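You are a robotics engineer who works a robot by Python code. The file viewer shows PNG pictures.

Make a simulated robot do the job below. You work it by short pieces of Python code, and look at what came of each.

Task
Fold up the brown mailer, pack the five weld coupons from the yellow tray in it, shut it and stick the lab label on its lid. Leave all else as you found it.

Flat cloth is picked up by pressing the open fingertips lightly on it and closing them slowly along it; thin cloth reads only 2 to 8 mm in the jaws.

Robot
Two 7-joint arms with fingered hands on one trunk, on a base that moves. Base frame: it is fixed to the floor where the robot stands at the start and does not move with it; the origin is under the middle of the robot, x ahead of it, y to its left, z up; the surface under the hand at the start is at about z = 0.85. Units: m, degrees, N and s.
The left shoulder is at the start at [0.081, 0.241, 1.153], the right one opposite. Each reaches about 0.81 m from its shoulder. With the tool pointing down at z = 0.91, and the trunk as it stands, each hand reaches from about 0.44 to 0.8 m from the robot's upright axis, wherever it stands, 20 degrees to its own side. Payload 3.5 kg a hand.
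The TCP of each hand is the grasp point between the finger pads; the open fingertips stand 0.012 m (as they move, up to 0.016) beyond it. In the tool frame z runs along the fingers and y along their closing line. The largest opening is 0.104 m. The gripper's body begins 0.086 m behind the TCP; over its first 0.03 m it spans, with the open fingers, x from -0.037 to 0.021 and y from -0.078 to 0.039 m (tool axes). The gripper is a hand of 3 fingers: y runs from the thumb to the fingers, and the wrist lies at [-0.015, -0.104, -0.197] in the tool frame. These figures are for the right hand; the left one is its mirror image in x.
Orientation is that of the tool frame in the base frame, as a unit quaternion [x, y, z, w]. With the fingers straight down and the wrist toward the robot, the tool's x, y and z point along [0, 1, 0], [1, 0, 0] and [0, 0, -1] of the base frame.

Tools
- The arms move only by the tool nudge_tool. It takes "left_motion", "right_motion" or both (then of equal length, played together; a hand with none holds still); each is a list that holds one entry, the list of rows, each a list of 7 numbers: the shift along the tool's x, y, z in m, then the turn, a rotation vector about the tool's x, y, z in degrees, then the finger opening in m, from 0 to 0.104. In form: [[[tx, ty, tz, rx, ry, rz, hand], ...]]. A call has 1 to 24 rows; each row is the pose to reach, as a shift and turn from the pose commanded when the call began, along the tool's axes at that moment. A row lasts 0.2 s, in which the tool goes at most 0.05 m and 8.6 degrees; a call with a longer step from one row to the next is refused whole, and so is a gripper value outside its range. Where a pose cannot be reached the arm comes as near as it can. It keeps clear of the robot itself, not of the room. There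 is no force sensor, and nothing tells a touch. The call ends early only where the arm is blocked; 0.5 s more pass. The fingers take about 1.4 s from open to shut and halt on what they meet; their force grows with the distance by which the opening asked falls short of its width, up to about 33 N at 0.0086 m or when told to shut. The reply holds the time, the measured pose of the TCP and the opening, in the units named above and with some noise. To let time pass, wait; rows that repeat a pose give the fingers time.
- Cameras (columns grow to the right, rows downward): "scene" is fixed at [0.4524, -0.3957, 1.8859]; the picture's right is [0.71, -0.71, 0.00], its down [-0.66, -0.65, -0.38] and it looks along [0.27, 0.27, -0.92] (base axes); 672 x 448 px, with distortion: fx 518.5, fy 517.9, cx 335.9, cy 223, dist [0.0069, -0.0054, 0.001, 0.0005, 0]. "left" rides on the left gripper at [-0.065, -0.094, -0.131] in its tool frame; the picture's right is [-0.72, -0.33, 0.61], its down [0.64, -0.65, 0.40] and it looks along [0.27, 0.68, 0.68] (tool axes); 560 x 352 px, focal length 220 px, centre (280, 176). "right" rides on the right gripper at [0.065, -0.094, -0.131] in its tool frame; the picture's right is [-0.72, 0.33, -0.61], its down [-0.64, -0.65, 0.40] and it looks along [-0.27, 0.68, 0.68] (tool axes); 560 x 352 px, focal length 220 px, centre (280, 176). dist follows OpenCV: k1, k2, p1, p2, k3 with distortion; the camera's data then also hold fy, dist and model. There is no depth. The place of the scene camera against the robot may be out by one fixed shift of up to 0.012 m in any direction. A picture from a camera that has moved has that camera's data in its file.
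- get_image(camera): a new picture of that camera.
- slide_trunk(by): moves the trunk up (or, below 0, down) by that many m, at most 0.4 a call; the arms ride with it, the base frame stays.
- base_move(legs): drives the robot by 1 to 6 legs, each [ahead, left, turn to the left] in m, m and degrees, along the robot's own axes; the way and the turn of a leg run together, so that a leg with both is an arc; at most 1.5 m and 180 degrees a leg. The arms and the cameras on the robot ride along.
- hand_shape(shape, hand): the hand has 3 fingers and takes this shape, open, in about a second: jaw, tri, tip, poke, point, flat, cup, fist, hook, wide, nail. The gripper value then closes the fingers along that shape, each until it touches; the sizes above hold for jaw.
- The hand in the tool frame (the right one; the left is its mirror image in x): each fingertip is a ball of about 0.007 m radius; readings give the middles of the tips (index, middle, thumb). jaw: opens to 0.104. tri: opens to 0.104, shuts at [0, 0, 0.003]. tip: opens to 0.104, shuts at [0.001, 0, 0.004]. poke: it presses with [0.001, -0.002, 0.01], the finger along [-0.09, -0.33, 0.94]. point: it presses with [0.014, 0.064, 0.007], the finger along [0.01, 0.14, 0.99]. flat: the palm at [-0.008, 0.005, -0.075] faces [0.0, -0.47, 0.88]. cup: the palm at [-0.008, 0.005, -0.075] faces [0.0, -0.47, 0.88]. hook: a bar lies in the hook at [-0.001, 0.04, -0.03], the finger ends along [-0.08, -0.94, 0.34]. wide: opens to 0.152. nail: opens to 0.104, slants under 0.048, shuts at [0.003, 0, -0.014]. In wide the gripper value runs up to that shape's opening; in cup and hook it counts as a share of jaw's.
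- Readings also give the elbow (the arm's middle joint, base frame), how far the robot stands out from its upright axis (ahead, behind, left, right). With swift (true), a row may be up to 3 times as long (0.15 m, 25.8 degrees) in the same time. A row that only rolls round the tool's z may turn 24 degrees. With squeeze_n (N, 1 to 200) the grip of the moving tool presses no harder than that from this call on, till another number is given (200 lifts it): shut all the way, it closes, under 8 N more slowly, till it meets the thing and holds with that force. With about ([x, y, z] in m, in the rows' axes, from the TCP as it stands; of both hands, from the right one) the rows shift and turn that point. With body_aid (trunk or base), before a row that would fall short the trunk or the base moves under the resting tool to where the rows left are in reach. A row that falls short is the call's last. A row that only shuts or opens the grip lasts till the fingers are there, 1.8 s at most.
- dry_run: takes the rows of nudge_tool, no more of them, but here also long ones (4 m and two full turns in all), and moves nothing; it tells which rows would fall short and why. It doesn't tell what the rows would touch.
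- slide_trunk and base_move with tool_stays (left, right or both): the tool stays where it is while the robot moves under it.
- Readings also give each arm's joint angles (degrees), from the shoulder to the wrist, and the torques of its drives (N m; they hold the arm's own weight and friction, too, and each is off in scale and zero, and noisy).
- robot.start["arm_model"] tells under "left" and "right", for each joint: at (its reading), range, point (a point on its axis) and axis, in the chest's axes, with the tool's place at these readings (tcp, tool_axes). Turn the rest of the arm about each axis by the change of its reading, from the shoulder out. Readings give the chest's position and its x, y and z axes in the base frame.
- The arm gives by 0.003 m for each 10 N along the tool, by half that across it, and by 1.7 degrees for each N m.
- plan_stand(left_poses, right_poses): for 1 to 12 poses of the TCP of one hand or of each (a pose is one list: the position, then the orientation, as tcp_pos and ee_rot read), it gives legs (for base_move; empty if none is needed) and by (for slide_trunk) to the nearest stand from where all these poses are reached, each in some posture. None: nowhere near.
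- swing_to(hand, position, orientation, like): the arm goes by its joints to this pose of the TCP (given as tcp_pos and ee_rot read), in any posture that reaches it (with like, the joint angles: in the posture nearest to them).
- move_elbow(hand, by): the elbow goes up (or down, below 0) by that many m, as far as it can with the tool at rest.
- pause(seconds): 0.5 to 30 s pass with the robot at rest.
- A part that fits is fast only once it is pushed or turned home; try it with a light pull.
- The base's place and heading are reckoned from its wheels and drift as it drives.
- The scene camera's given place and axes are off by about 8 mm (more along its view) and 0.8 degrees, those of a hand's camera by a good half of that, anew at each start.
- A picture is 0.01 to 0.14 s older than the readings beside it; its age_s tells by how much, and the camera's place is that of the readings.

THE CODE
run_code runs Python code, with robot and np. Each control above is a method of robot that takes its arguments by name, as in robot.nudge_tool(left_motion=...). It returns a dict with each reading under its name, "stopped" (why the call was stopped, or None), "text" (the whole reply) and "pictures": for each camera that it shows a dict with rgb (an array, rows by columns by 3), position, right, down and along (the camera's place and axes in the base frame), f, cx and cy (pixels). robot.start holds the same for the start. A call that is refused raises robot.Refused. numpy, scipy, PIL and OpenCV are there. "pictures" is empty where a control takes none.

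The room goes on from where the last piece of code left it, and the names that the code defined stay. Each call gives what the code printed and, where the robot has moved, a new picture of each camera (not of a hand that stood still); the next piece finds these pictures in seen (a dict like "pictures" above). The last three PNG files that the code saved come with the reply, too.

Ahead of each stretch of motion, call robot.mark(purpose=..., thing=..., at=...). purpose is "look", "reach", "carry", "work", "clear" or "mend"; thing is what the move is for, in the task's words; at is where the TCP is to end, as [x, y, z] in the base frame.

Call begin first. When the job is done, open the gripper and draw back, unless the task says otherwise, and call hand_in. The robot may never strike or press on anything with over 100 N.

Request:
begin()

```text
The code runs in /workdir/runs/start0.
clock: 0.0
left_tcp_pos: [0.4255, 0.2209, 1.0694]
left_ee_rot: [0.708, 0.707, 0.0, 0.0]
left_gripper_width: 0.1038
left_shape: jaw
left_fingertips: [[-0.0063, 0.0579, 0.0032], [0.0106, 0.0587, 0.0041], [0.0006, -0.0592, 0.0017]]
left_joint angles: [79.9, 49.8, -37.8, 137.6, 68.1, -115.2, 66.7]
left_joint torques: [9.27, 0.95, 4.93, -0.89, -0.49, 0.28, -0.02]
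left_elbow: [0.2846, 0.4576, 1.104]
right_tcp_pos: [0.556, -0.1095, 1.0485]
right_ee_rot: [0.708, 0.707, 0.0, 0.0]
right_gripper_width: 0.1037
right_shape: jaw
right_fingertips: [[0.0062, 0.0584, 0.0033], [-0.0108, 0.0595, 0.0036], [-0.0005, -0.0601, 0.0011]]
right_joint angles: [76.6, 16.6, -40.5, 104.9, 34.3, -115.1, 48.1]
right_joint torques: [17.26, 0.11, 4.57, 2.87, -0.52, 0.59, 0.29]
right_elbow: [0.357, -0.3101, 1.0536]
trunk travel left (down, up): [-0.25, 0.504]
robot x, y, heading: [0.0005, -0.0001, 0.1]
stands out: [0.632, 0.24, 0.533, 0.377]
chest position: [0.0619, -0.0007, 1.1562]
chest axes: [[0.9853, 0.0, -0.1709], [0.0, 1.0, 0.0], [0.1709, 0.0, 0.9853]]
at 0 s; pictures: scene, right, left
```

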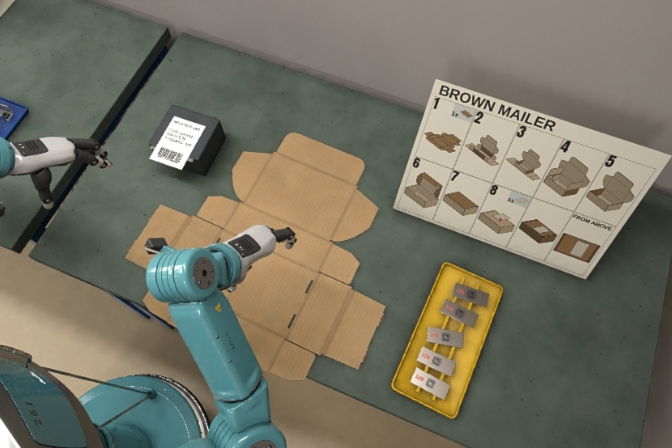

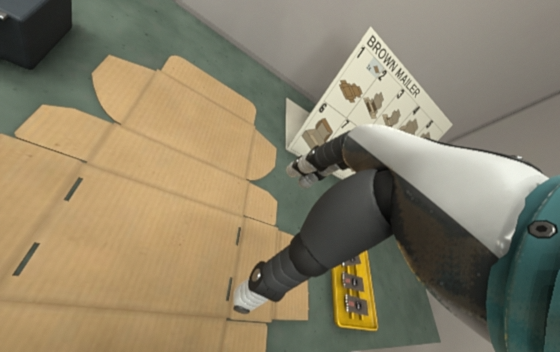

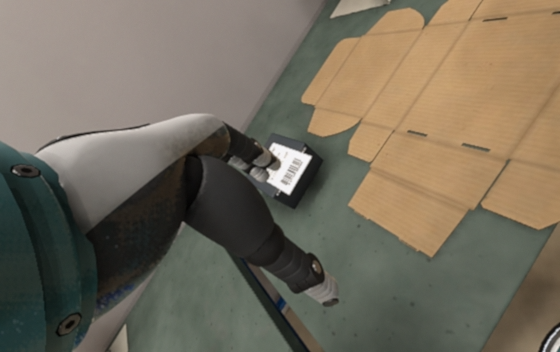

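```python
import numpy as np, cv2
from PIL import Image
S=robot.start
print(S.keys())
for k,v in S['pictures'].items():
    print(k,{a:(b if a!='rgb' else b.shape) for a,b in v.items()})
print(S['arm_model'])
print(S['text'])
im=S['pictures']['scene']['rgb']
def crop(im,x0,y0,x1,y1,s,name):
    c=Image.fromarray(np.asarray(im).astype(np.uint8)[y0:y1,x0:x1]).resize((int((x1-x0)*s),int((y1-y0)*s)),Image.LANCZOS); c.save(name)
crop(im,385,70,672,290,5,'a.png')
crop(im,110,90,400,390,4,'b.png')
crop(im,380,250,520,430,6,'c.png')
```

```text
dict_keys(['stopped', 'text', 'clock', 'left_tcp_pos', 'left_ee_rot', 'left_gripper_width', 'left_shape', 'left_fingertips', 'left_joint angles', 'left_joint torques', 'left_elbow', 'right_tcp_pos', 'right_ee_rot', 'right_gripper_width', 'right_shape', 'right_fingertips', 'right_joint angles', 'right_joint torques', 'right_elbow', 'trunk travel left (down, up)', 'robot x, y, heading', 'stands out', 'chest position', 'chest axes', 'pictures', 'arm_model'])
scene {'position': array([ 0.4524, -0.3957,  1.8859]), 'right': array([ 0.7055, -0.7087,  0.    ]), 'down': array([-0.6555, -0.6525, -0.3801]), 'along': array([ 0.2694,  0.2681, -0.9249]), 'f': 518.5, 'cx': 335.9, 'cy': 223.0, 'fy': 517.9, 'dist': array([ 0.0069, -0.0054,  0.001 ,  0.0005,  0.    ]), 'model': 'radial', 'age_s': 0.021, 'rgb': (448, 672, 3)}
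right {'position': array([ 0.4627, -0.0438,  1.1804]), 'right': array([ 0.3265, -0.719 ,  0.6136]), 'down': array([-0.6523, -0.6412, -0.4043]), 'along': array([ 0.6841, -0.2684, -0.6783]), 'f': 220.3, 'cx': 280.0, 'cy': 176.0, 'age_s': 0.025, 'rgb': (352, 560, 3)}
left {'position': array([0.331 , 0.1541, 1.1999]), 'right': array([-0.3272, -0.7179, -0.6146]), 'down': array([-0.6523,  0.6421, -0.4027]), 'along': array([ 0.6837,  0.269 , -0.6783]), 'f': 220.3, 'cx': 280.0, 'cy': 176.0, 'age_s': 0.024, 'rgb': (352, 560, 3)}
{'left': {'at': [79.85, 49.77, -37.84, 137.6, 68.11, -115.17, 66.65], 'range': [[-66.0, 170.0], [-23.0, 147.0], [-147.0, 147.0], [2.0, 144.0], [-164.0, 164.0], [-115.0, 115.0], [-172.0, 172.0]], 'point': [[0.02, 0.1735, 0.0], [0.02, 0.2405, 0.0], [0.0775, 0.3096, -0.0103], [0.229, 0.4594, -0.0143], [0.2483, 0.3918, 0.0474], [0.236, 0.2345, 0.152], [0.2761, 0.2345, 0.1144]], 'axis': [[0.0, -1.0, 0.0], [0.1761, 0.0, 0.9844], [-0.6357, -0.7635, 0.1138], [0.4855, -0.51, -0.7101], [0.0648, 0.831, -0.5526], [-0.628, -0.3964, -0.6697], [-0.7295, -0.0001, 0.684]], 'slides': [False, False, False, False, False, False, False], 'tcp': [0.3726, 0.2194, -0.0245], 'tool_axes': [[-0.0001, 1.0, 0.0], [0.9853, 0.0001, 0.171], [0.171, 0.0, -0.9853]]}, 'right': {'at': [76.6, 16.6, -40.45, 104.94, 34.33, -115.09, 48.09], 'range': [[-66.0, 170.0], [-23.0, 147.0], [-147.0, 147.0], [2.0, 144.0], [-164.0, 164.0], [-115.0, 115.0], [-172.0, 172.0]], 'point': [[0.02, -0.1735, 0.0], [0.02, -0.2405, 0.0], [0.1044, -0.2664, -0.0201], [0.3114, -0.3088, -0.047], [0.3492, -0.2521, 0.0172], [0.369, -0.1244, 0.1555], [0.4091, -0.1244, 0.1179]], 'axis': [[0.0, -1.0, 0.0], [-0.2318, 0.0, -0.9728], [0.9322, -0.2857, -0.2221], [-0.0611, -0.7292, 0.6815], [0.1043, 0.6744, 0.7309], [0.5094, -0.6674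, 0.5431], [0.7293, -0.0001, -0.6842]], 'slides': [False, False, False, False, False, False, False], 'tcp': [0.5055, -0.1093, -0.021], 'tool_axes': [[-0.0004, 1.0, -0.0006], [0.9853, 0.0005, 0.1707], [0.1707, -0.0005, -0.9853]]}}
clock: 0.0
left_tcp_pos: [0.4255, 0.2209, 1.0694]
left_ee_rot: [0.708, 0.707, 0.0, 0.0]
left_gripper_width: 0.1038
left_shape: jaw
left_fingertips: [[-0.0063, 0.0579, 0.0032], [0.0106, 0.0587, 0.0041], [0.0006, -0.0592, 0.0017]]
left_joint angles: [79.9, 49.8, -37.8, 137.6, 68.1, -115.2, 66.7]
left_joint torques: [9.27, 0.95, 4.93, -0.89, -0.49, 0.28, -0.02]
left_elbow: [0.2846, 0.4576, 1.104]
right_tcp_pos: [0.556, -0.1095, 1.0485]
right_ee_rot: [0.708, 0.707, 0.0, 0.0]
right_gripper_width: 0.1037
right_shape: jaw
right_fingertips: [[0.0062, 0.0584, 0.0033], [-0.0108, 0.0595, 0.0036], [-0.0005, -0.0601, 0.0011]]
right_joint angles: [76.6, 16.6, -40.5, 104.9, 34.3, -115.1, 48.1]
right_joint torques: [17.26, 0.11, 4.57, 2.87, -0.52, 0.59, 0.29]
right_elbow: [0.357, -0.3101, 1.0536]
trunk travel left (down, up): [-0.25, 0.504]
robot x, y, heading: [0.0005, -0.0001, 0.1]
stands out: [0.632, 0.24, 0.533, 0.377]
chest position: [0.0619, -0.0007, 1.1562]
chest axes: [[0.9853, 0.0, -0.1709], [0.0, 1.0, 0.0], [0.1709, 0.0, 0.9853]]
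at 0 s; pictures: a.png, b.png, c.png
```

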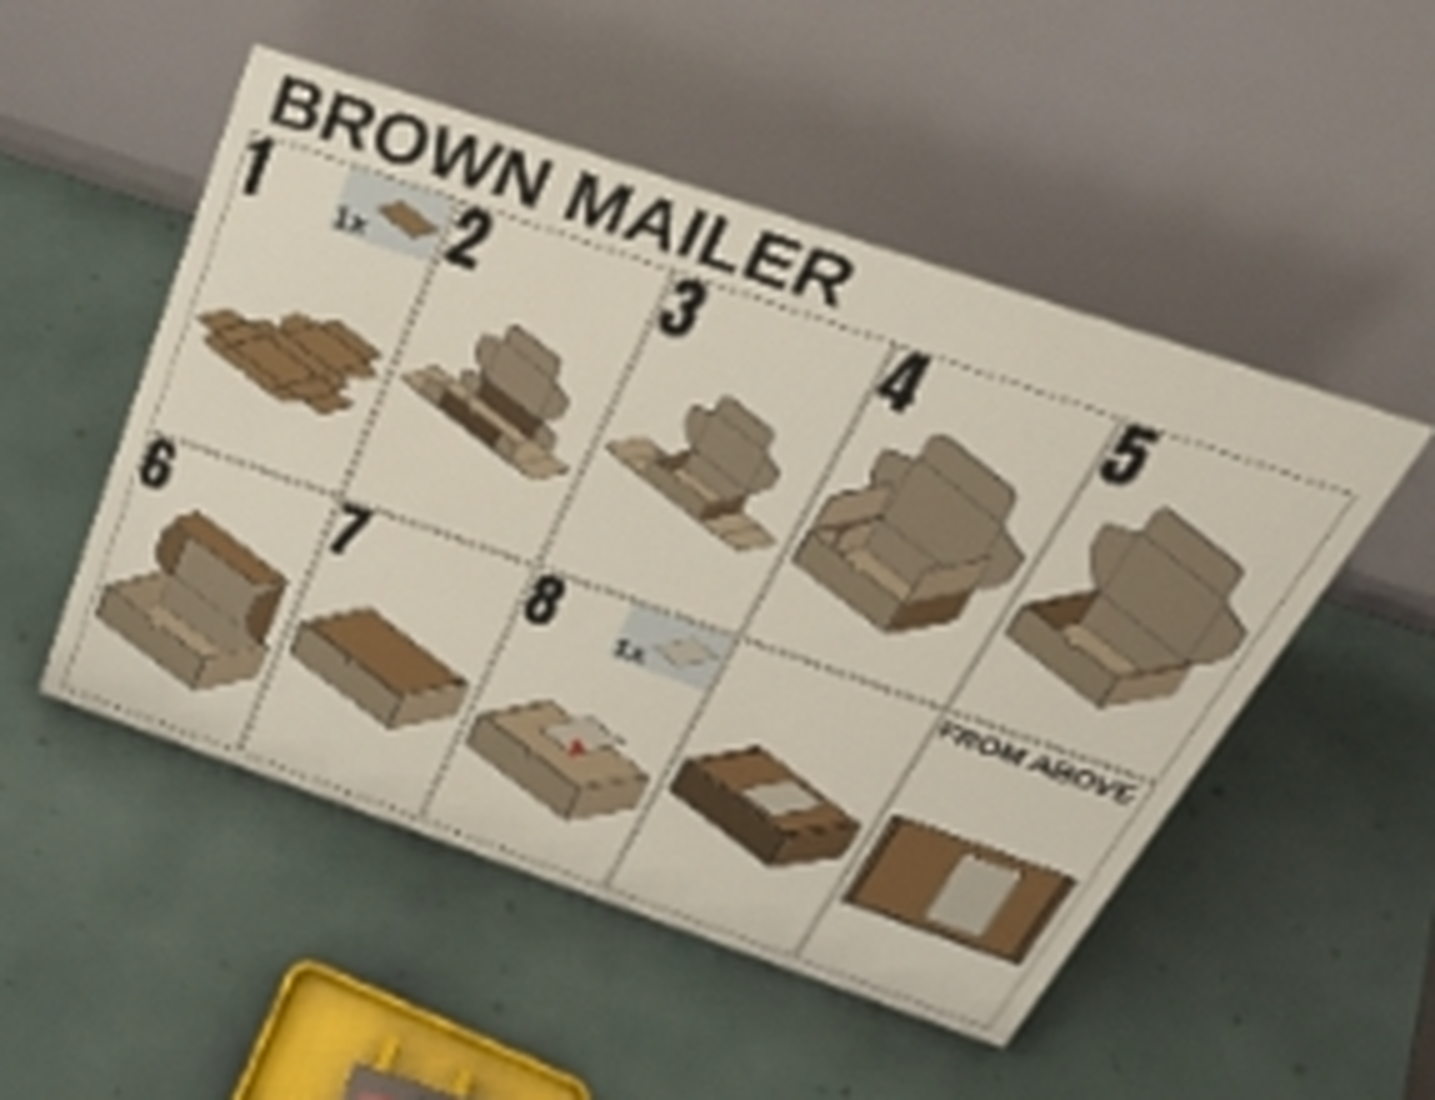

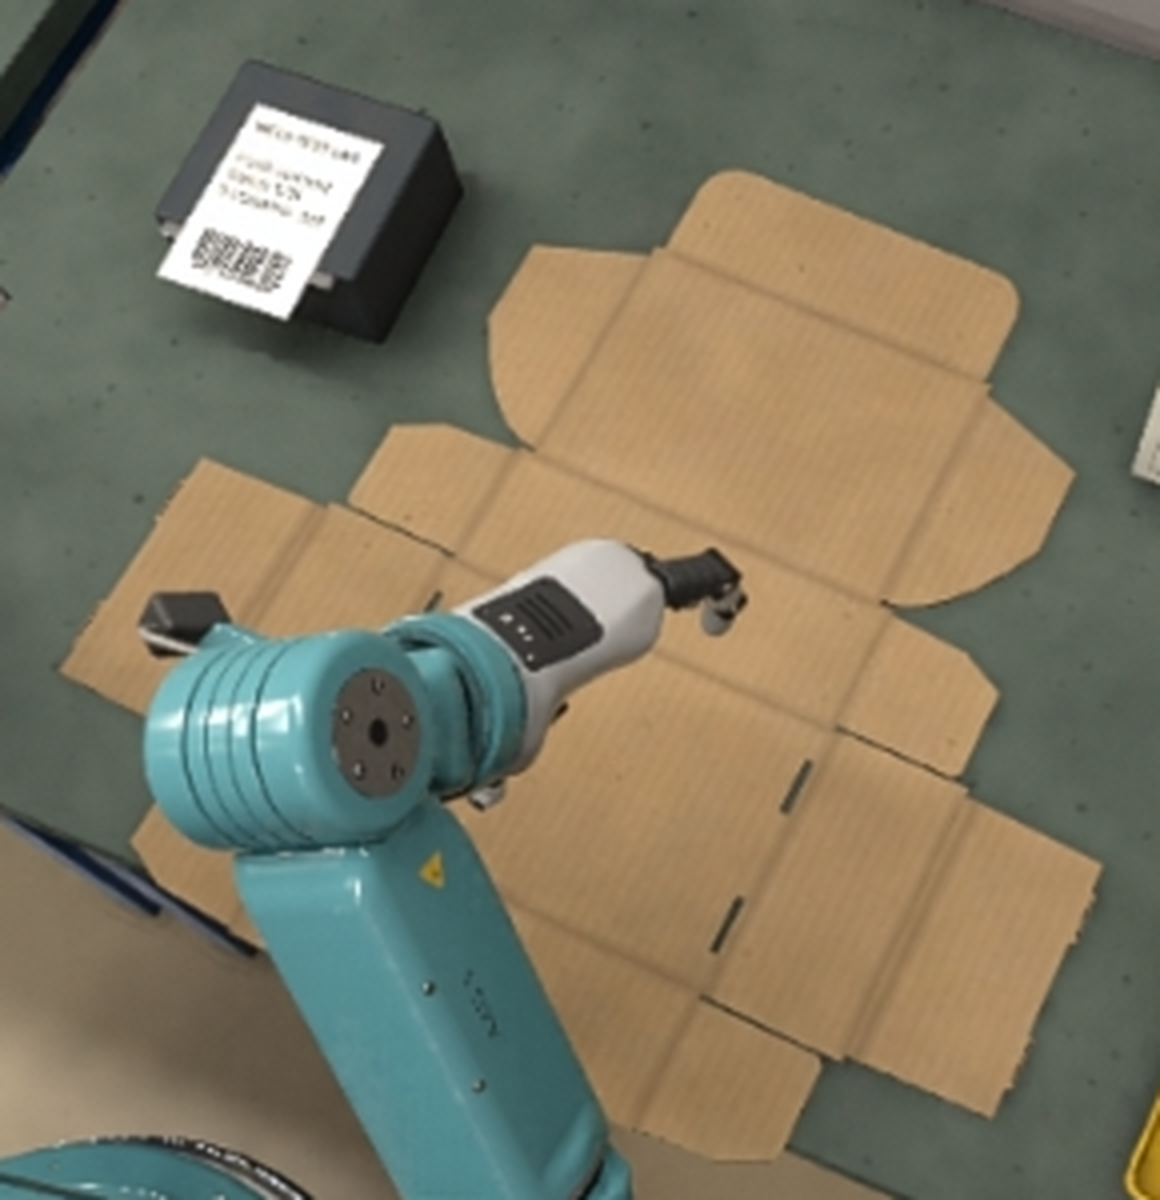

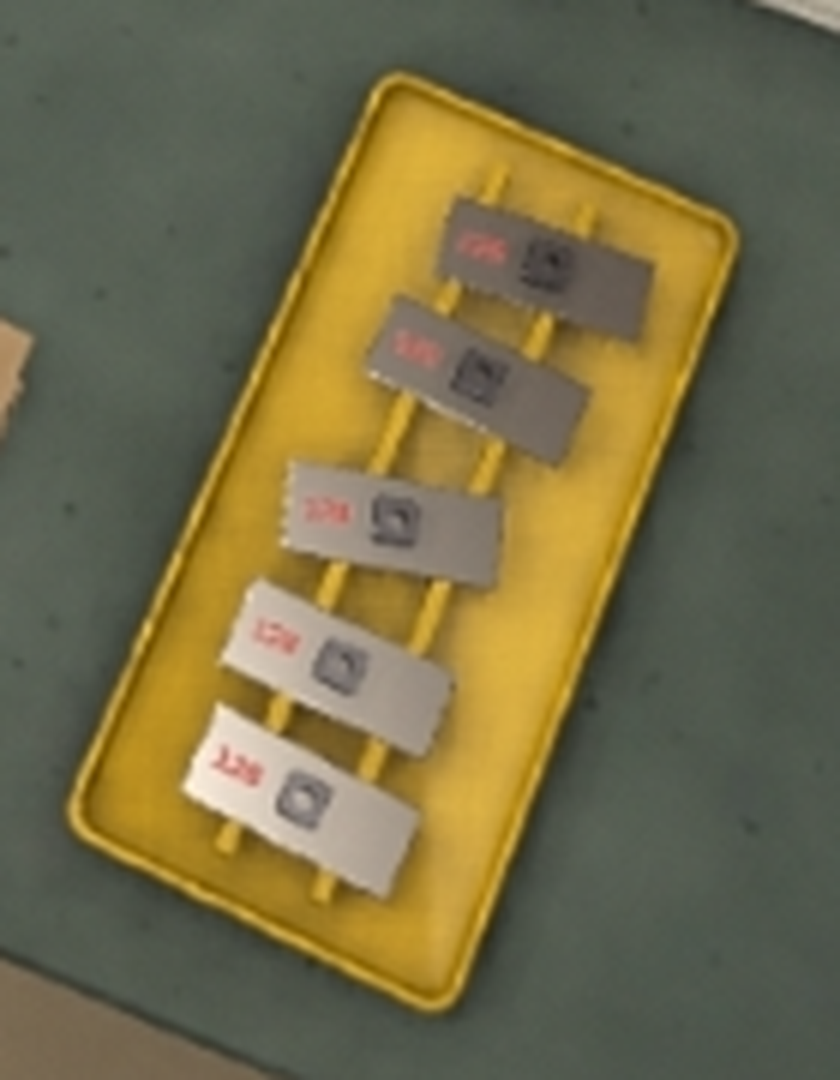

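```python
from scipy.spatial.transform import Rotation as Rot
from PIL import ImageDraw
def proj(cam,P):
    P=np.asarray(P,float); d=P-cam['position']
    x=d@cam['right']; y=d@cam['down']; z=d@cam['along']
    a=x/z; b=y/z
    if 'dist' in cam:
        k1,k2,p1,p2,k3=cam['dist']; r2=a*a+b*b; g=1+k1*r2+k2*r2**2+k3*r2**3
        a,b=a*g+2*p1*a*b+p2*(r2+2*a*a), b*g+p1*(r2+2*b*b)+2*p2*a*b
    u=cam['f']*a+cam['cx']; v=cam.get('fy',cam['f'])*b+cam['cy']
    u=np.where(z>0,u,-1e4); v=np.where(z>0,v,-1e4)
    return np.stack([u,v],-1)
def ray(cam,u,v):
    a=(u-cam['cx'])/cam['f']; b=(v-cam['cy'])/cam.get('fy',cam['f'])
    if 'dist' in cam:
        a0,b0=a,b
        k1,k2,p1,p2,k3=cam['dist']
        for i in range(6):
            r2=a*a+b*b; g=1+k1*r2+k2*r2**2+k3*r2**3
            a,b=(a0-(2*p1*a*b+p2*(r2+2*a*a)))/g,(b0-(p1*(r2+2*b*b)+2*p2*a*b))/g
    d=a*cam['right']+b*cam['down']+cam['along']; return d/np.linalg.norm(d)
def onz(cam,u,v,z):
    d=ray(cam,u,v); return cam['position']+d*(z-cam['position'][2])/d[2]
def ortho(cam,z,x0,x1,y0,y1,res=0.001,name=None,grid=0.05):
    xs=np.arange(x1,x0,-res); ys=np.arange(y1,y0,-res)
    X,Y=np.meshgrid(xs,ys,indexing='ij')
    uv=proj(cam,np.stack([X,Y,np.full_like(X,z)],-1)).astype(np.float32)
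    o=cv2.remap(np.asarray(cam['rgb']).astype(np.uint8),uv[...,0],uv[...,1],cv2.INTER_CUBIC)
    I=Image.fromarray(o); D=ImageDraw.Draw(I,'RGBA')
    if grid:
        for x in np.arange(np.ceil(x0/grid)*grid,x1,grid):
            r=(x1-x)/res; D.line([(0,r),(I.width,r)],fill=(0,255,255,60)); D.text((2,r),f'{x:.2f}',fill=(255,255,0))
        for y in np.arange(np.ceil(y0/grid)*grid,y1,grid):
            c=(y1-y)/res; D.line([(c,0),(c,I.height)],fill=(0,255,255,60)); D.text((c+2,2),f'{y:.2f}',fill=(255,255,0))
    if name: I.save(name)
    return I
P0=S['pictures']
ortho(P0['scene'],0.85,0.2,1.15,-0.75,0.45,0.001,'a.png')
ortho(P0['right'],0.85,0.2,1.15,-0.75,0.45,0.001,'b.png')
ortho(P0['left'],0.85,0.2,1.15,-0.75,0.45,0.001,'c.png')
```

```text
at 0 s; pictures: a.png, b.png, c.png
```

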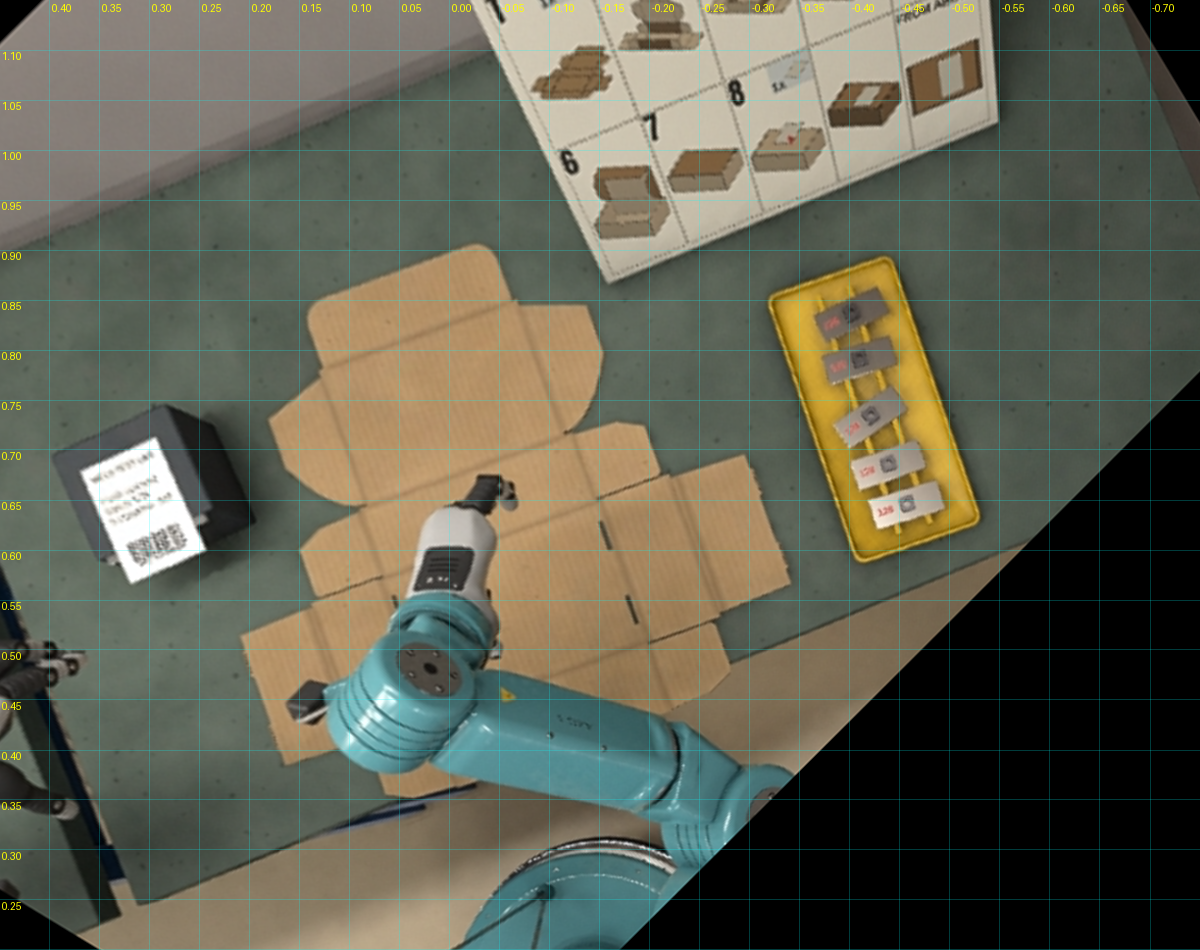

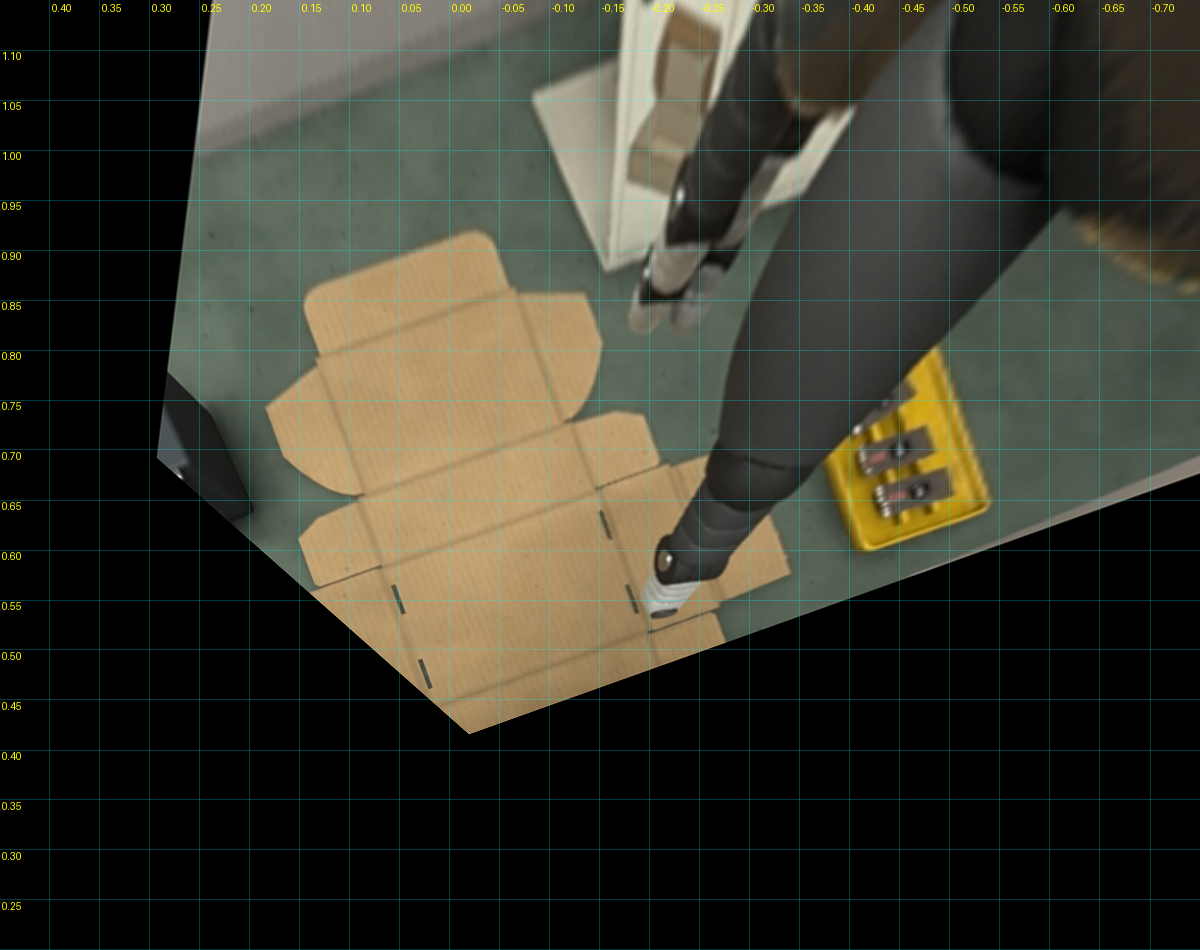

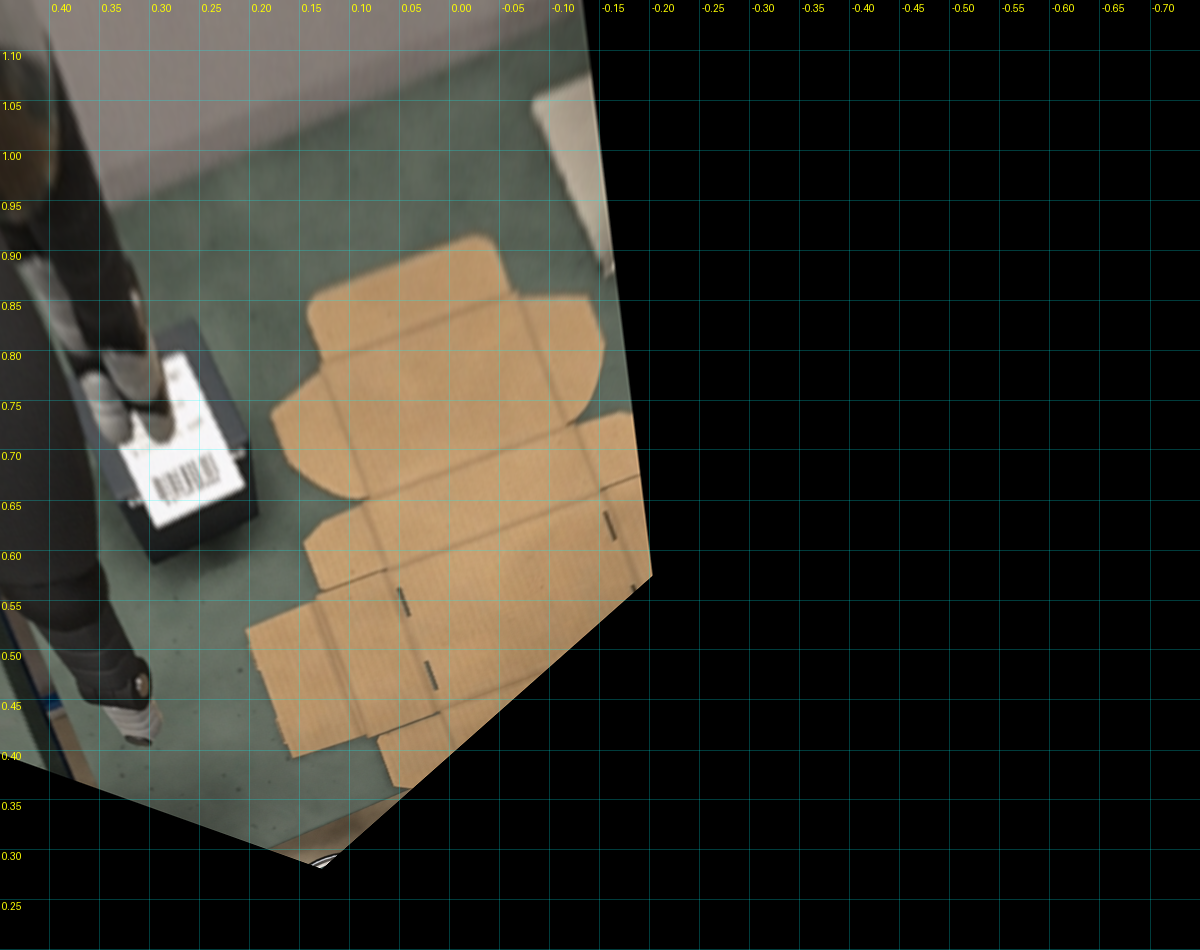

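```python
def grab(cam,n=1):
    acc=None
    for i in range(n):
        r=robot.get_image(camera=cam); p=r['pictures'][cam]
        a=np.asarray(p['rgb']).astype(np.float32); acc=a if acc is None else acc+a
    p=dict(p); p['rgb']=np.clip(acc/n+0.5,0,255).astype(np.uint8); return p
PA={c:grab(c,4) for c in ['scene','left','right']}
def frame(ox,oy,deg,oz=0.85):
    c,s=np.cos(np.radians(deg)),np.sin(np.radians(deg))
    T=np.eye(4); T[:3,:3]=[[c,-s,0],[s,c,0],[0,0,1]]; T[:3,3]=[ox,oy,oz]; return T
def W(T,p): return np.asarray(p,float)@T[:3,:3].T+T[:3,3]
def Linv(T,p): return (np.asarray(p,float)-T[:3,3])@T[:3,:3]
def orthoF(cam,T,z,x0,x1,y0,y1,res=0.0005,name=None,grid=0.05):
    xs=np.arange(x1,x0,-res); ys=np.arange(y1,y0,-res)
    X,Y=np.meshgrid(xs,ys,indexing='ij')
    uv=proj(cam,W(T,np.stack([X,Y,np.full_like(X,z)],-1))).astype(np.float32)
    o=cv2.remap(np.asarray(cam['rgb']).astype(np.uint8),uv[...,0],uv[...,1],cv2.INTER_CUBIC)
    I=Image.fromarray(o); D=ImageDraw.Draw(I,'RGBA')
    if grid:
        for x in np.arange(np.ceil(x0/grid)*grid,x1,grid):
            r=(x1-x)/res; D.line([(0,r),(I.width,r)],fill=(0,255,255,45)); D.text((2,r),f'{x:.2f}',fill=(255,255,0))
        for y in np.arange(np.ceil(y0/grid)*grid,y1,grid):
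            c=(y1-y)/res; D.line([(c,0),(c,I.height)],fill=(0,255,255,45)); D.text((c+2,2),f'{y:.2f}',fill=(255,255,0))
    if name: I.save(name)
    return I
TB=frame(0.55,-0.068,19.8)
for c,n in zip(['scene','right','left'],'abc'):
    orthoF(PA[c],TB,0.002,-0.2,0.4,-0.32,0.32,0.0005,n+'.png')
r=robot.get_image(camera='scene'); print(r['clock'] if 'clock' in r else r.keys())
```

```text
dict_keys(['stopped', 'text', 'taken', 'pictures'])
at 0 s; pictures: a.png, b.png, c.png
```

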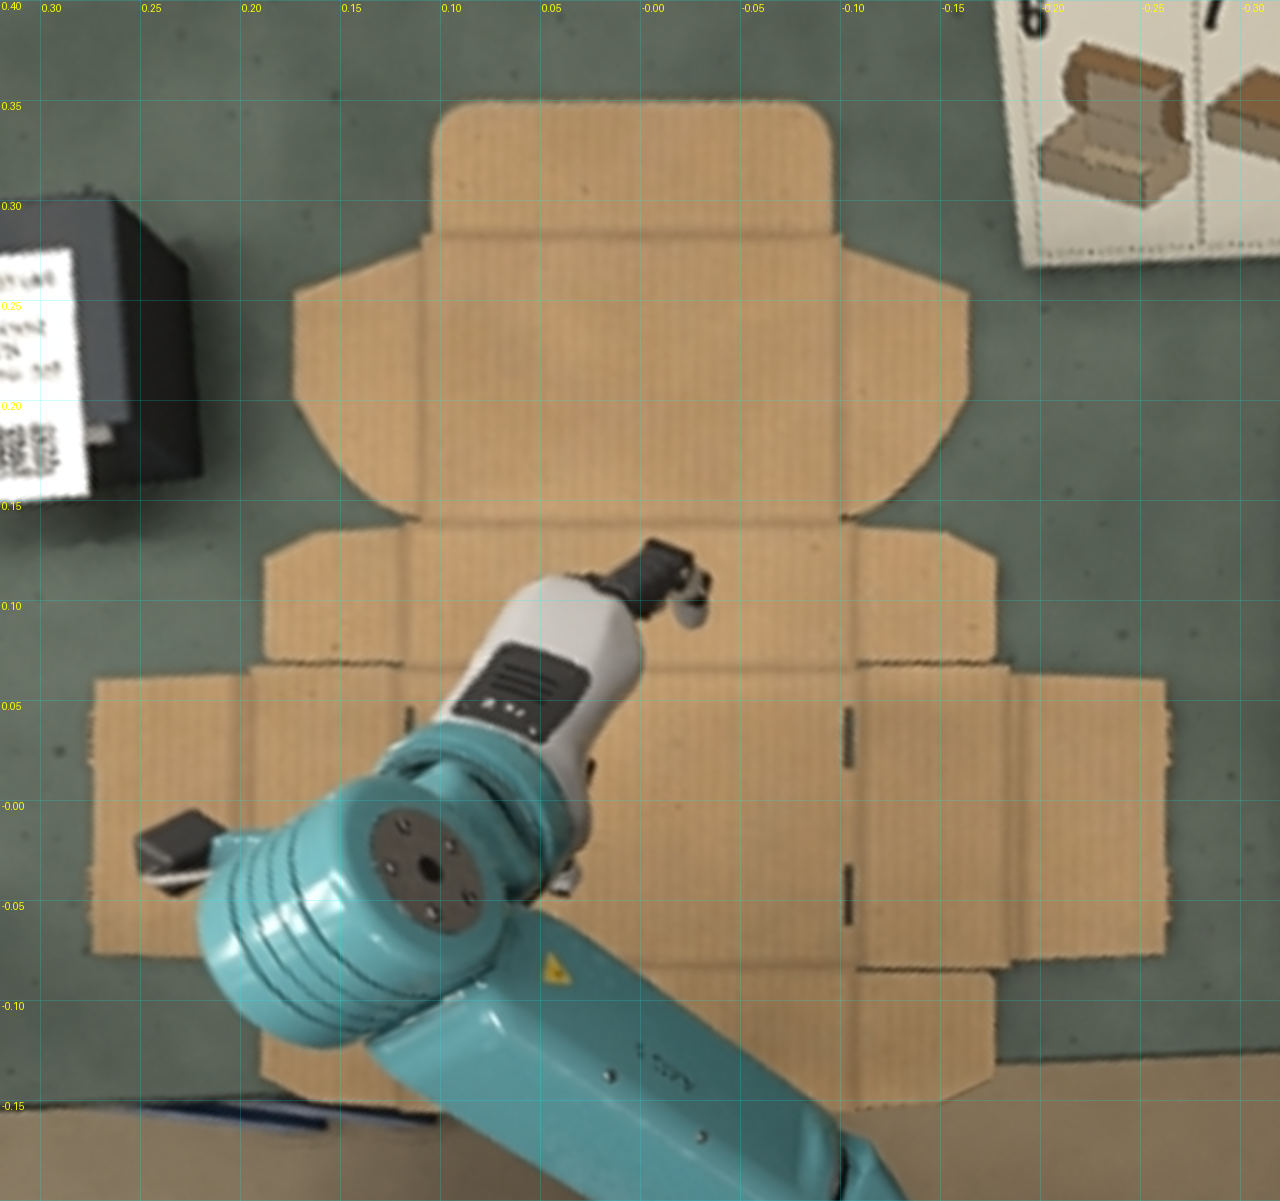

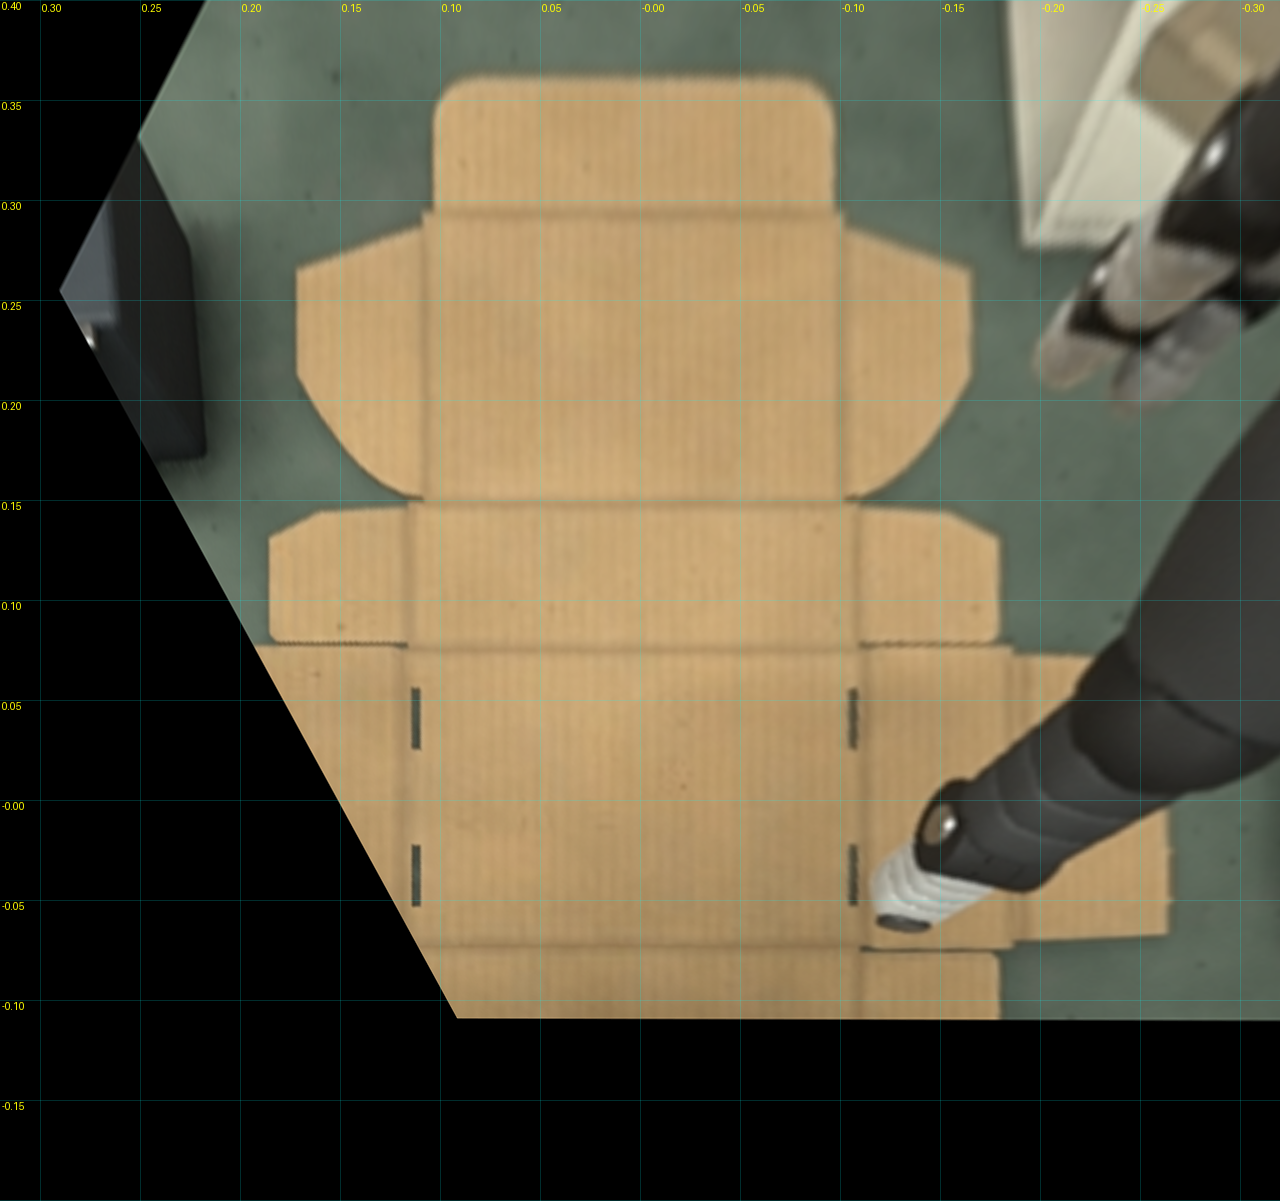

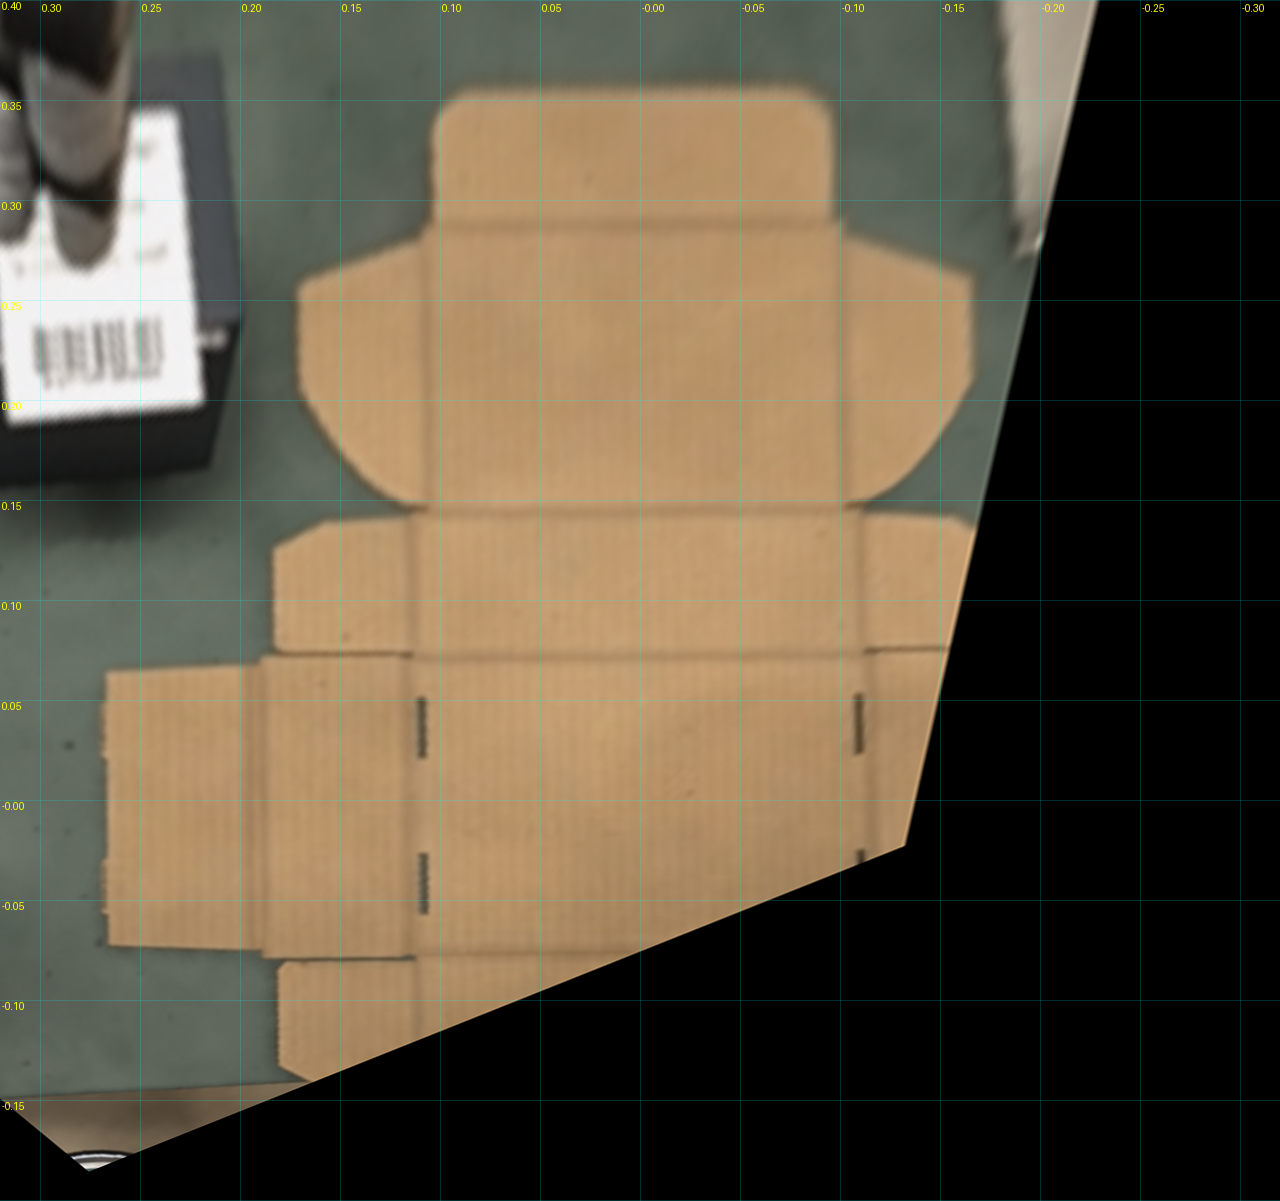

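```python
from scipy.optimize import least_squares
AM=S['arm_model']
def rotm(ax,a):
    ax=np.asarray(ax,float); ax=ax/np.linalg.norm(ax); K=np.array([[0,-ax[2],ax[1]],[ax[2],0,-ax[0]],[-ax[1],ax[0],0]])
    return np.eye(3)+np.sin(a)*K+(1-np.cos(a))*K@K
def fk(h,q):
    m=AM[h]; R=np.eye(3); t=np.zeros(3); pts=[]; axs=[]
    for i in range(7):
        p=R@np.array(m['point'][i])+t; a=R@np.array(m['axis'][i]); pts.append(p); axs.append(a/np.linalg.norm(a))
        Q=rotm(a,np.radians(q[i]-m['at'][i])); R=Q@R; t=Q@(t-p)+p
    return R@np.array(m['tcp'])+t, R@np.array(m['tool_axes']).T, np.array(pts), np.array(axs)
def chestT(r):
    T=np.eye(4); T[:3,:3]=np.array(r['chest axes']).T; T[:3,3]=r['chest position']; return T
C0=chestT(S)
for h in ['left','right']:
    p,R,pts,_=fk(h,S[h+'_joint angles']); print(W(C0,p),S[h+'_tcp_pos'],W(C0,pts[3]),S[h+'_elbow'], (pts[5]-p)@R)
    print(np.linalg.norm(pts[3]-pts[1]),np.linalg.norm(pts[5]-pts[3]))
def ik(h,C,p,R,q0,it=60):
    pc=Linv(C,p); Rc=C[:3,:3].T@R; rg=np.array(AM[h]['range']); q=np.clip(np.array(q0,float),rg[:,0]+1,rg[:,1]-1)
    mid=rg.mean(1); half=(rg[:,1]-rg[:,0])/2
    for k in range(it):
        pp,RR,pts,axs=fk(h,q)
        e=np.r_[pc-pp,0.25*Rot.from_matrix(Rc@RR.T).as_rotvec()]
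        J=np.r_[np.cross(axs,pp-pts).T,0.25*axs.T]
        u=(q-mid)/half
        act=np.ones(7)
        for rep in range(2):
            Ja=J*act; Jp=Ja.T@np.linalg.inv(Ja@Ja.T+1e-4*np.eye(6))
            g=-0.25*u**7*act*(k<it-8)
            dq=Jp@e+(np.eye(7)-Jp@Ja)@g
            act=np.where((np.abs(u)>0.9999)&(dq*u>0),0,act)
        n=np.abs(dq).max()
        if n>0.35: dq*=0.35/n
        q=np.clip(q+np.degrees(dq),rg[:,0],rg[:,1])
    pp,RR,pts,axs=fk(h,q)
    return q,np.linalg.norm(pc-pp),np.degrees(Rot.from_matrix(Rc@RR.T).magnitude()),np.minimum(q-rg[:,0],rg[:,1]-q).min(),W(C,pts)
def Rz(d): return rotm([0,0,1],np.radians(d))
RD=np.array([[0,1,0],[1,0,0],[0,0,-1.]]).T
def ori(yaw=0,pitch=0,roll=0):
    # yaw of the tool's y about up; pitch>0 tips the fingers toward tool +y (wrist lower); roll about tool y
    return Rz(yaw)@RD@rotm([1,0,0],np.radians(-pitch))@rotm([0,1,0],np.radians(roll))
print(ori(0,30)[:,2], ori(0,0,30)[:,2])
import time
t=time.time()
for dz in [0,0.1,0.2,0.3]:
    C=C0.copy(); C[2,3]+=dz
    print('dz',dz)
    for (x,y) in [(0.38,0),(0.52,0),(0.52,-0.12),(0.52,-0.27),(0.65,-0.15),(0.72,-0.4)]:
        s=''
        for pitch in [0,35]:
            for yaw in [-45,0,45,90,135]:
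                q,ep,er,mg,_=ik('right',C,[x,y,0.87],ori(yaw,pitch),S['right_joint angles'],40)
                s+=f'{mg:5.0f}' if ep<0.002 and er<1 else '    x'
            s+=' |'
        print((x,y),s)
print(time.time()-t)
```

```text
[0.42497159 0.21898747 1.06886611] [0.4255, 0.2209, 1.0694] [0.28501823 0.45881927 1.10320651] [0.2846, 0.4576, 1.104] [ 0.01511366 -0.10440897 -0.19726405]
0.3029896048354533 0.27979403111336726
[ 0.55645768 -0.11010099  1.04881504] [0.556, -0.1095, 1.0485] [ 0.36068868 -0.30948177  1.05665551] [0.357, -0.3101, 1.0536] [-0.0151513  -0.10437245 -0.19719845]
0.3029650945186816 0.27987027730102865
[ 0.5        0.        -0.8660254] [ 0.         0.5       -0.8660254]
dz 0
(0.38, 0)    10   17   13   27   32 |    x   16    6   30   23 |
(0.52, 0)    18   21   41   40   22 |    0   30   31   43    x |
(0.52, -0.12)    18   24   36   37   20 |    1   19   29   38    x |
(0.52, -0.27)    13   26   40   30   14 |   23   15   39   21    x |
(0.65, -0.15)    16   37   47    x    x |   18   44   62    x    x |
(0.72, -0.4)    35   35    x    x    x |   45   67    x    x    x |
dz 0.1
(0.38, 0)     8   12   23   36   36 |    x   32   24   46   21 |
(0.52, 0)     8   30   41   37   11 |    2   35   47   37    x |
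(0.52, -0.12)     6   34   45   44   23 |   18   35   44   37    x |
(0.52, -0.27)    17   35   49   36   17 |   25   32   55   16    x |
(0.65, -0.15)    28   42   43    x    x |   20   46   43    x    x |
(0.72, -0.4)     x    x    x    x    x |   39   48    x    x    x |
dz 0.2
(0.38, 0)     5   31   40   47   34 |    x   35   47   46    x |
(0.52, 0)    12   29   37   29    x |    x   29   43    x    x |
(0.52, -0.12)    23   47   53   44    x |   18   46   60    x    x |
(0.52, -0.27)    32   51   65   43    x |   31   54   62    x    x |
(0.65, -0.15)    12   35   20    x    x |    x   34    9    x    x |
(0.72, -0.4)     x    x    x    x    x |    x    x    x    x    x |
dz 0.3
(0.38, 0)    14   31   41   39   20 |    x   24   27   27    x |
(0.52, 0)     x   19   27    x    x |    x    6   23    x    x |
(0.52, -0.12)    23   38   45    x    x |    x   33   31    x    x |
(0.52, -0.27)    43   55   48    x    x |   28   28    x    x    x |
(0.65, -0.15)     x    x    x    x    x |    x    x    x    x    x |
(0.72, -0.4)     x    x    x    x    x |    x    x    x    x    x |
9.037802696228027
at 0 s; pictures: none, as the robot has not moved
```

```python
tgt=W(TB,[-0.505,-0.01,0])[:2]; th=np.radians(19.8-0.1)
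M=np.array([[np.sin(th),-(1-np.cos(th))],[1-np.cos(th),np.sin(th)]])/th
leg=np.linalg.solve(M,tgt); print(tgt,leg)
robot.mark(purpose='reach',thing='brown mailer',at=[float(v) for v in W(TB,[0.05,-0.12,0.28])])
r=robot.base_move(legs=[[float(leg[0]),float(leg[1]),19.7]]); print(r['text'])
r=robot.slide_trunk(by=0.06); print(r['text'])
LAST=r
```

```text
[ 0.07824259 -0.24847146] [ 0.0347543  -0.25946985]
clock: 2.2
left_tcp_pos: [0.4007, 0.1089, 1.0687]
left_ee_rot: [0.568, 0.823, 0.0, -0.001]
left_gripper_width: 0.1038
left_shape: jaw
left_fingertips: [[-0.0063, 0.0579, 0.0032], [0.0106, 0.0587, 0.0041], [0.0006, -0.0592, 0.0017]]
left_joint angles: [79.9, 49.8, -37.8, 137.6, 68.1, -115.2, 66.6]
left_joint torques: [9.01, 1.21, 4.99, -0.56, -0.55, 0.2, 0.01]
left_elbow: [0.1853, 0.2855, 1.1046]
right_tcp_pos: [0.6394, -0.1516, 1.0492]
right_ee_rot: [0.567, 0.824, 0.0, 0.0]
right_gripper_width: 0.1037
right_shape: jaw
right_fingertips: [[0.0062, 0.0584, 0.0033], [-0.0108, 0.0595, 0.0036], [-0.0005, -0.0601, 0.0011]]
right_joint angles: [76.6, 16.6, -40.5, 104.9, 34.3, -115.1, 48.1]
right_joint torques: [16.96, 0.16, 4.52, 3.1, -0.56, 0.65, 0.29]
right_elbow: [0.5291, -0.4071, 1.0569]
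trunk travel left (down, up): [-0.25, 0.504]
robot x, y, heading: [0.0807, -0.245, 20.8]
stands out: [0.632, 0.24, 0.533, 0.377]
chest position: [0.1379, -0.2257, 1.1558]
chest axes: [[0.9208, 0.3506, -0.1709], [-0.3558, 0.9345, 0.0002], [0.1598, 0.0606, 0.9853]]
clock: 3.5
left_tcp_pos: [0.4004, 0.1089, 1.127]
left_ee_rot: [0.567, 0.823, -0.001, -0.001]
left_gripper_width: 0.1038
left_shape: jaw
left_fingertips: [[-0.0063, 0.0579, 0.0032], [0.0106, 0.0587, 0.0041], [0.0006, -0.0592, 0.0017]]
left_joint angles: [75.7, 47.5, -36.9, 133.9, 64.9, -115.5, 62.9]
left_joint torques: [10.17, 0.73, 5.31, -0.3, -0.39, 0.21, 0.07]
left_elbow: [0.1756, 0.2687, 1.154]
right_tcp_pos: [0.6398, -0.1522, 1.1075]
right_ee_rot: [0.567, 0.824, -0.001, 0.0]
right_gripper_width: 0.1037
right_shape: jaw
right_fingertips: [[0.0062, 0.0584, 0.0033], [-0.0108, 0.0595, 0.0036], [-0.0005, -0.0601, 0.0011]]
right_joint angles: [71.5, 11.7, -34.9, 100.4, 27.2, -115.4, 40.6]
right_joint torques: [18.09, -0.33, 4.19, 3.96, -0.42, 0.54, 0.29]
right_elbow: [0.5014, -0.3932, 1.1046]
trunk travel left (down, up): [-0.31, 0.444]
robot x, y, heading: [0.081, -0.2454, 20.9]
stands out: [0.632, 0.24, 0.525, 0.352]
chest position: [0.1224, -0.2321, 1.2134]
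chest axes: [[0.9274, 0.3535, -0.1221], [-0.3561, 0.9344, 0.0], [0.1141, 0.0435, 0.9925]]
at 3 s; pictures: scene, right, left
```

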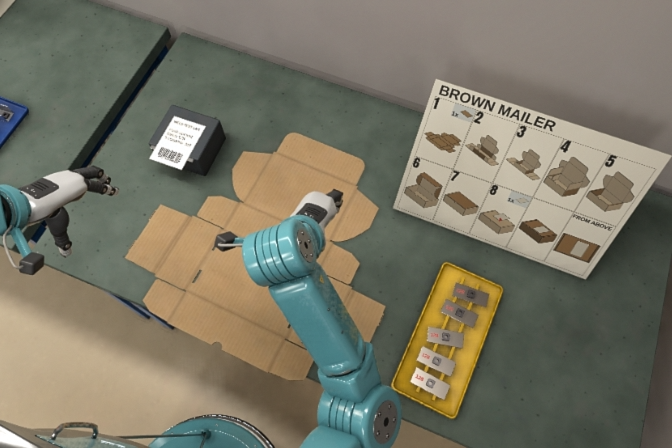

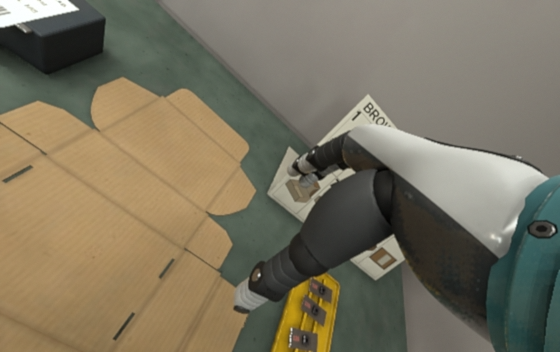

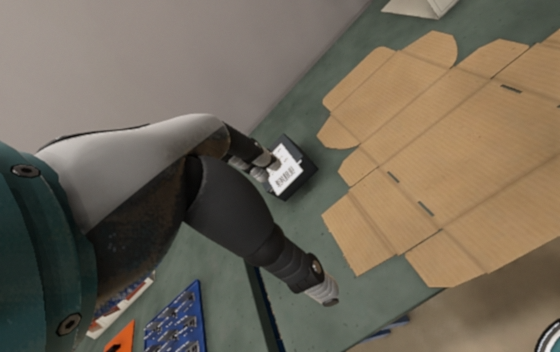

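```python
PB={c:grab(c,4) for c in ['scene','left','right']}
for c,n in zip(['scene','right','left'],'abc'):
    orthoF(PB[c],TB,0.002,-0.2,0.4,-0.32,0.32,0.0005,n+'.png')
```

```text
at 3 s; pictures: a.png, b.png, c.png
```

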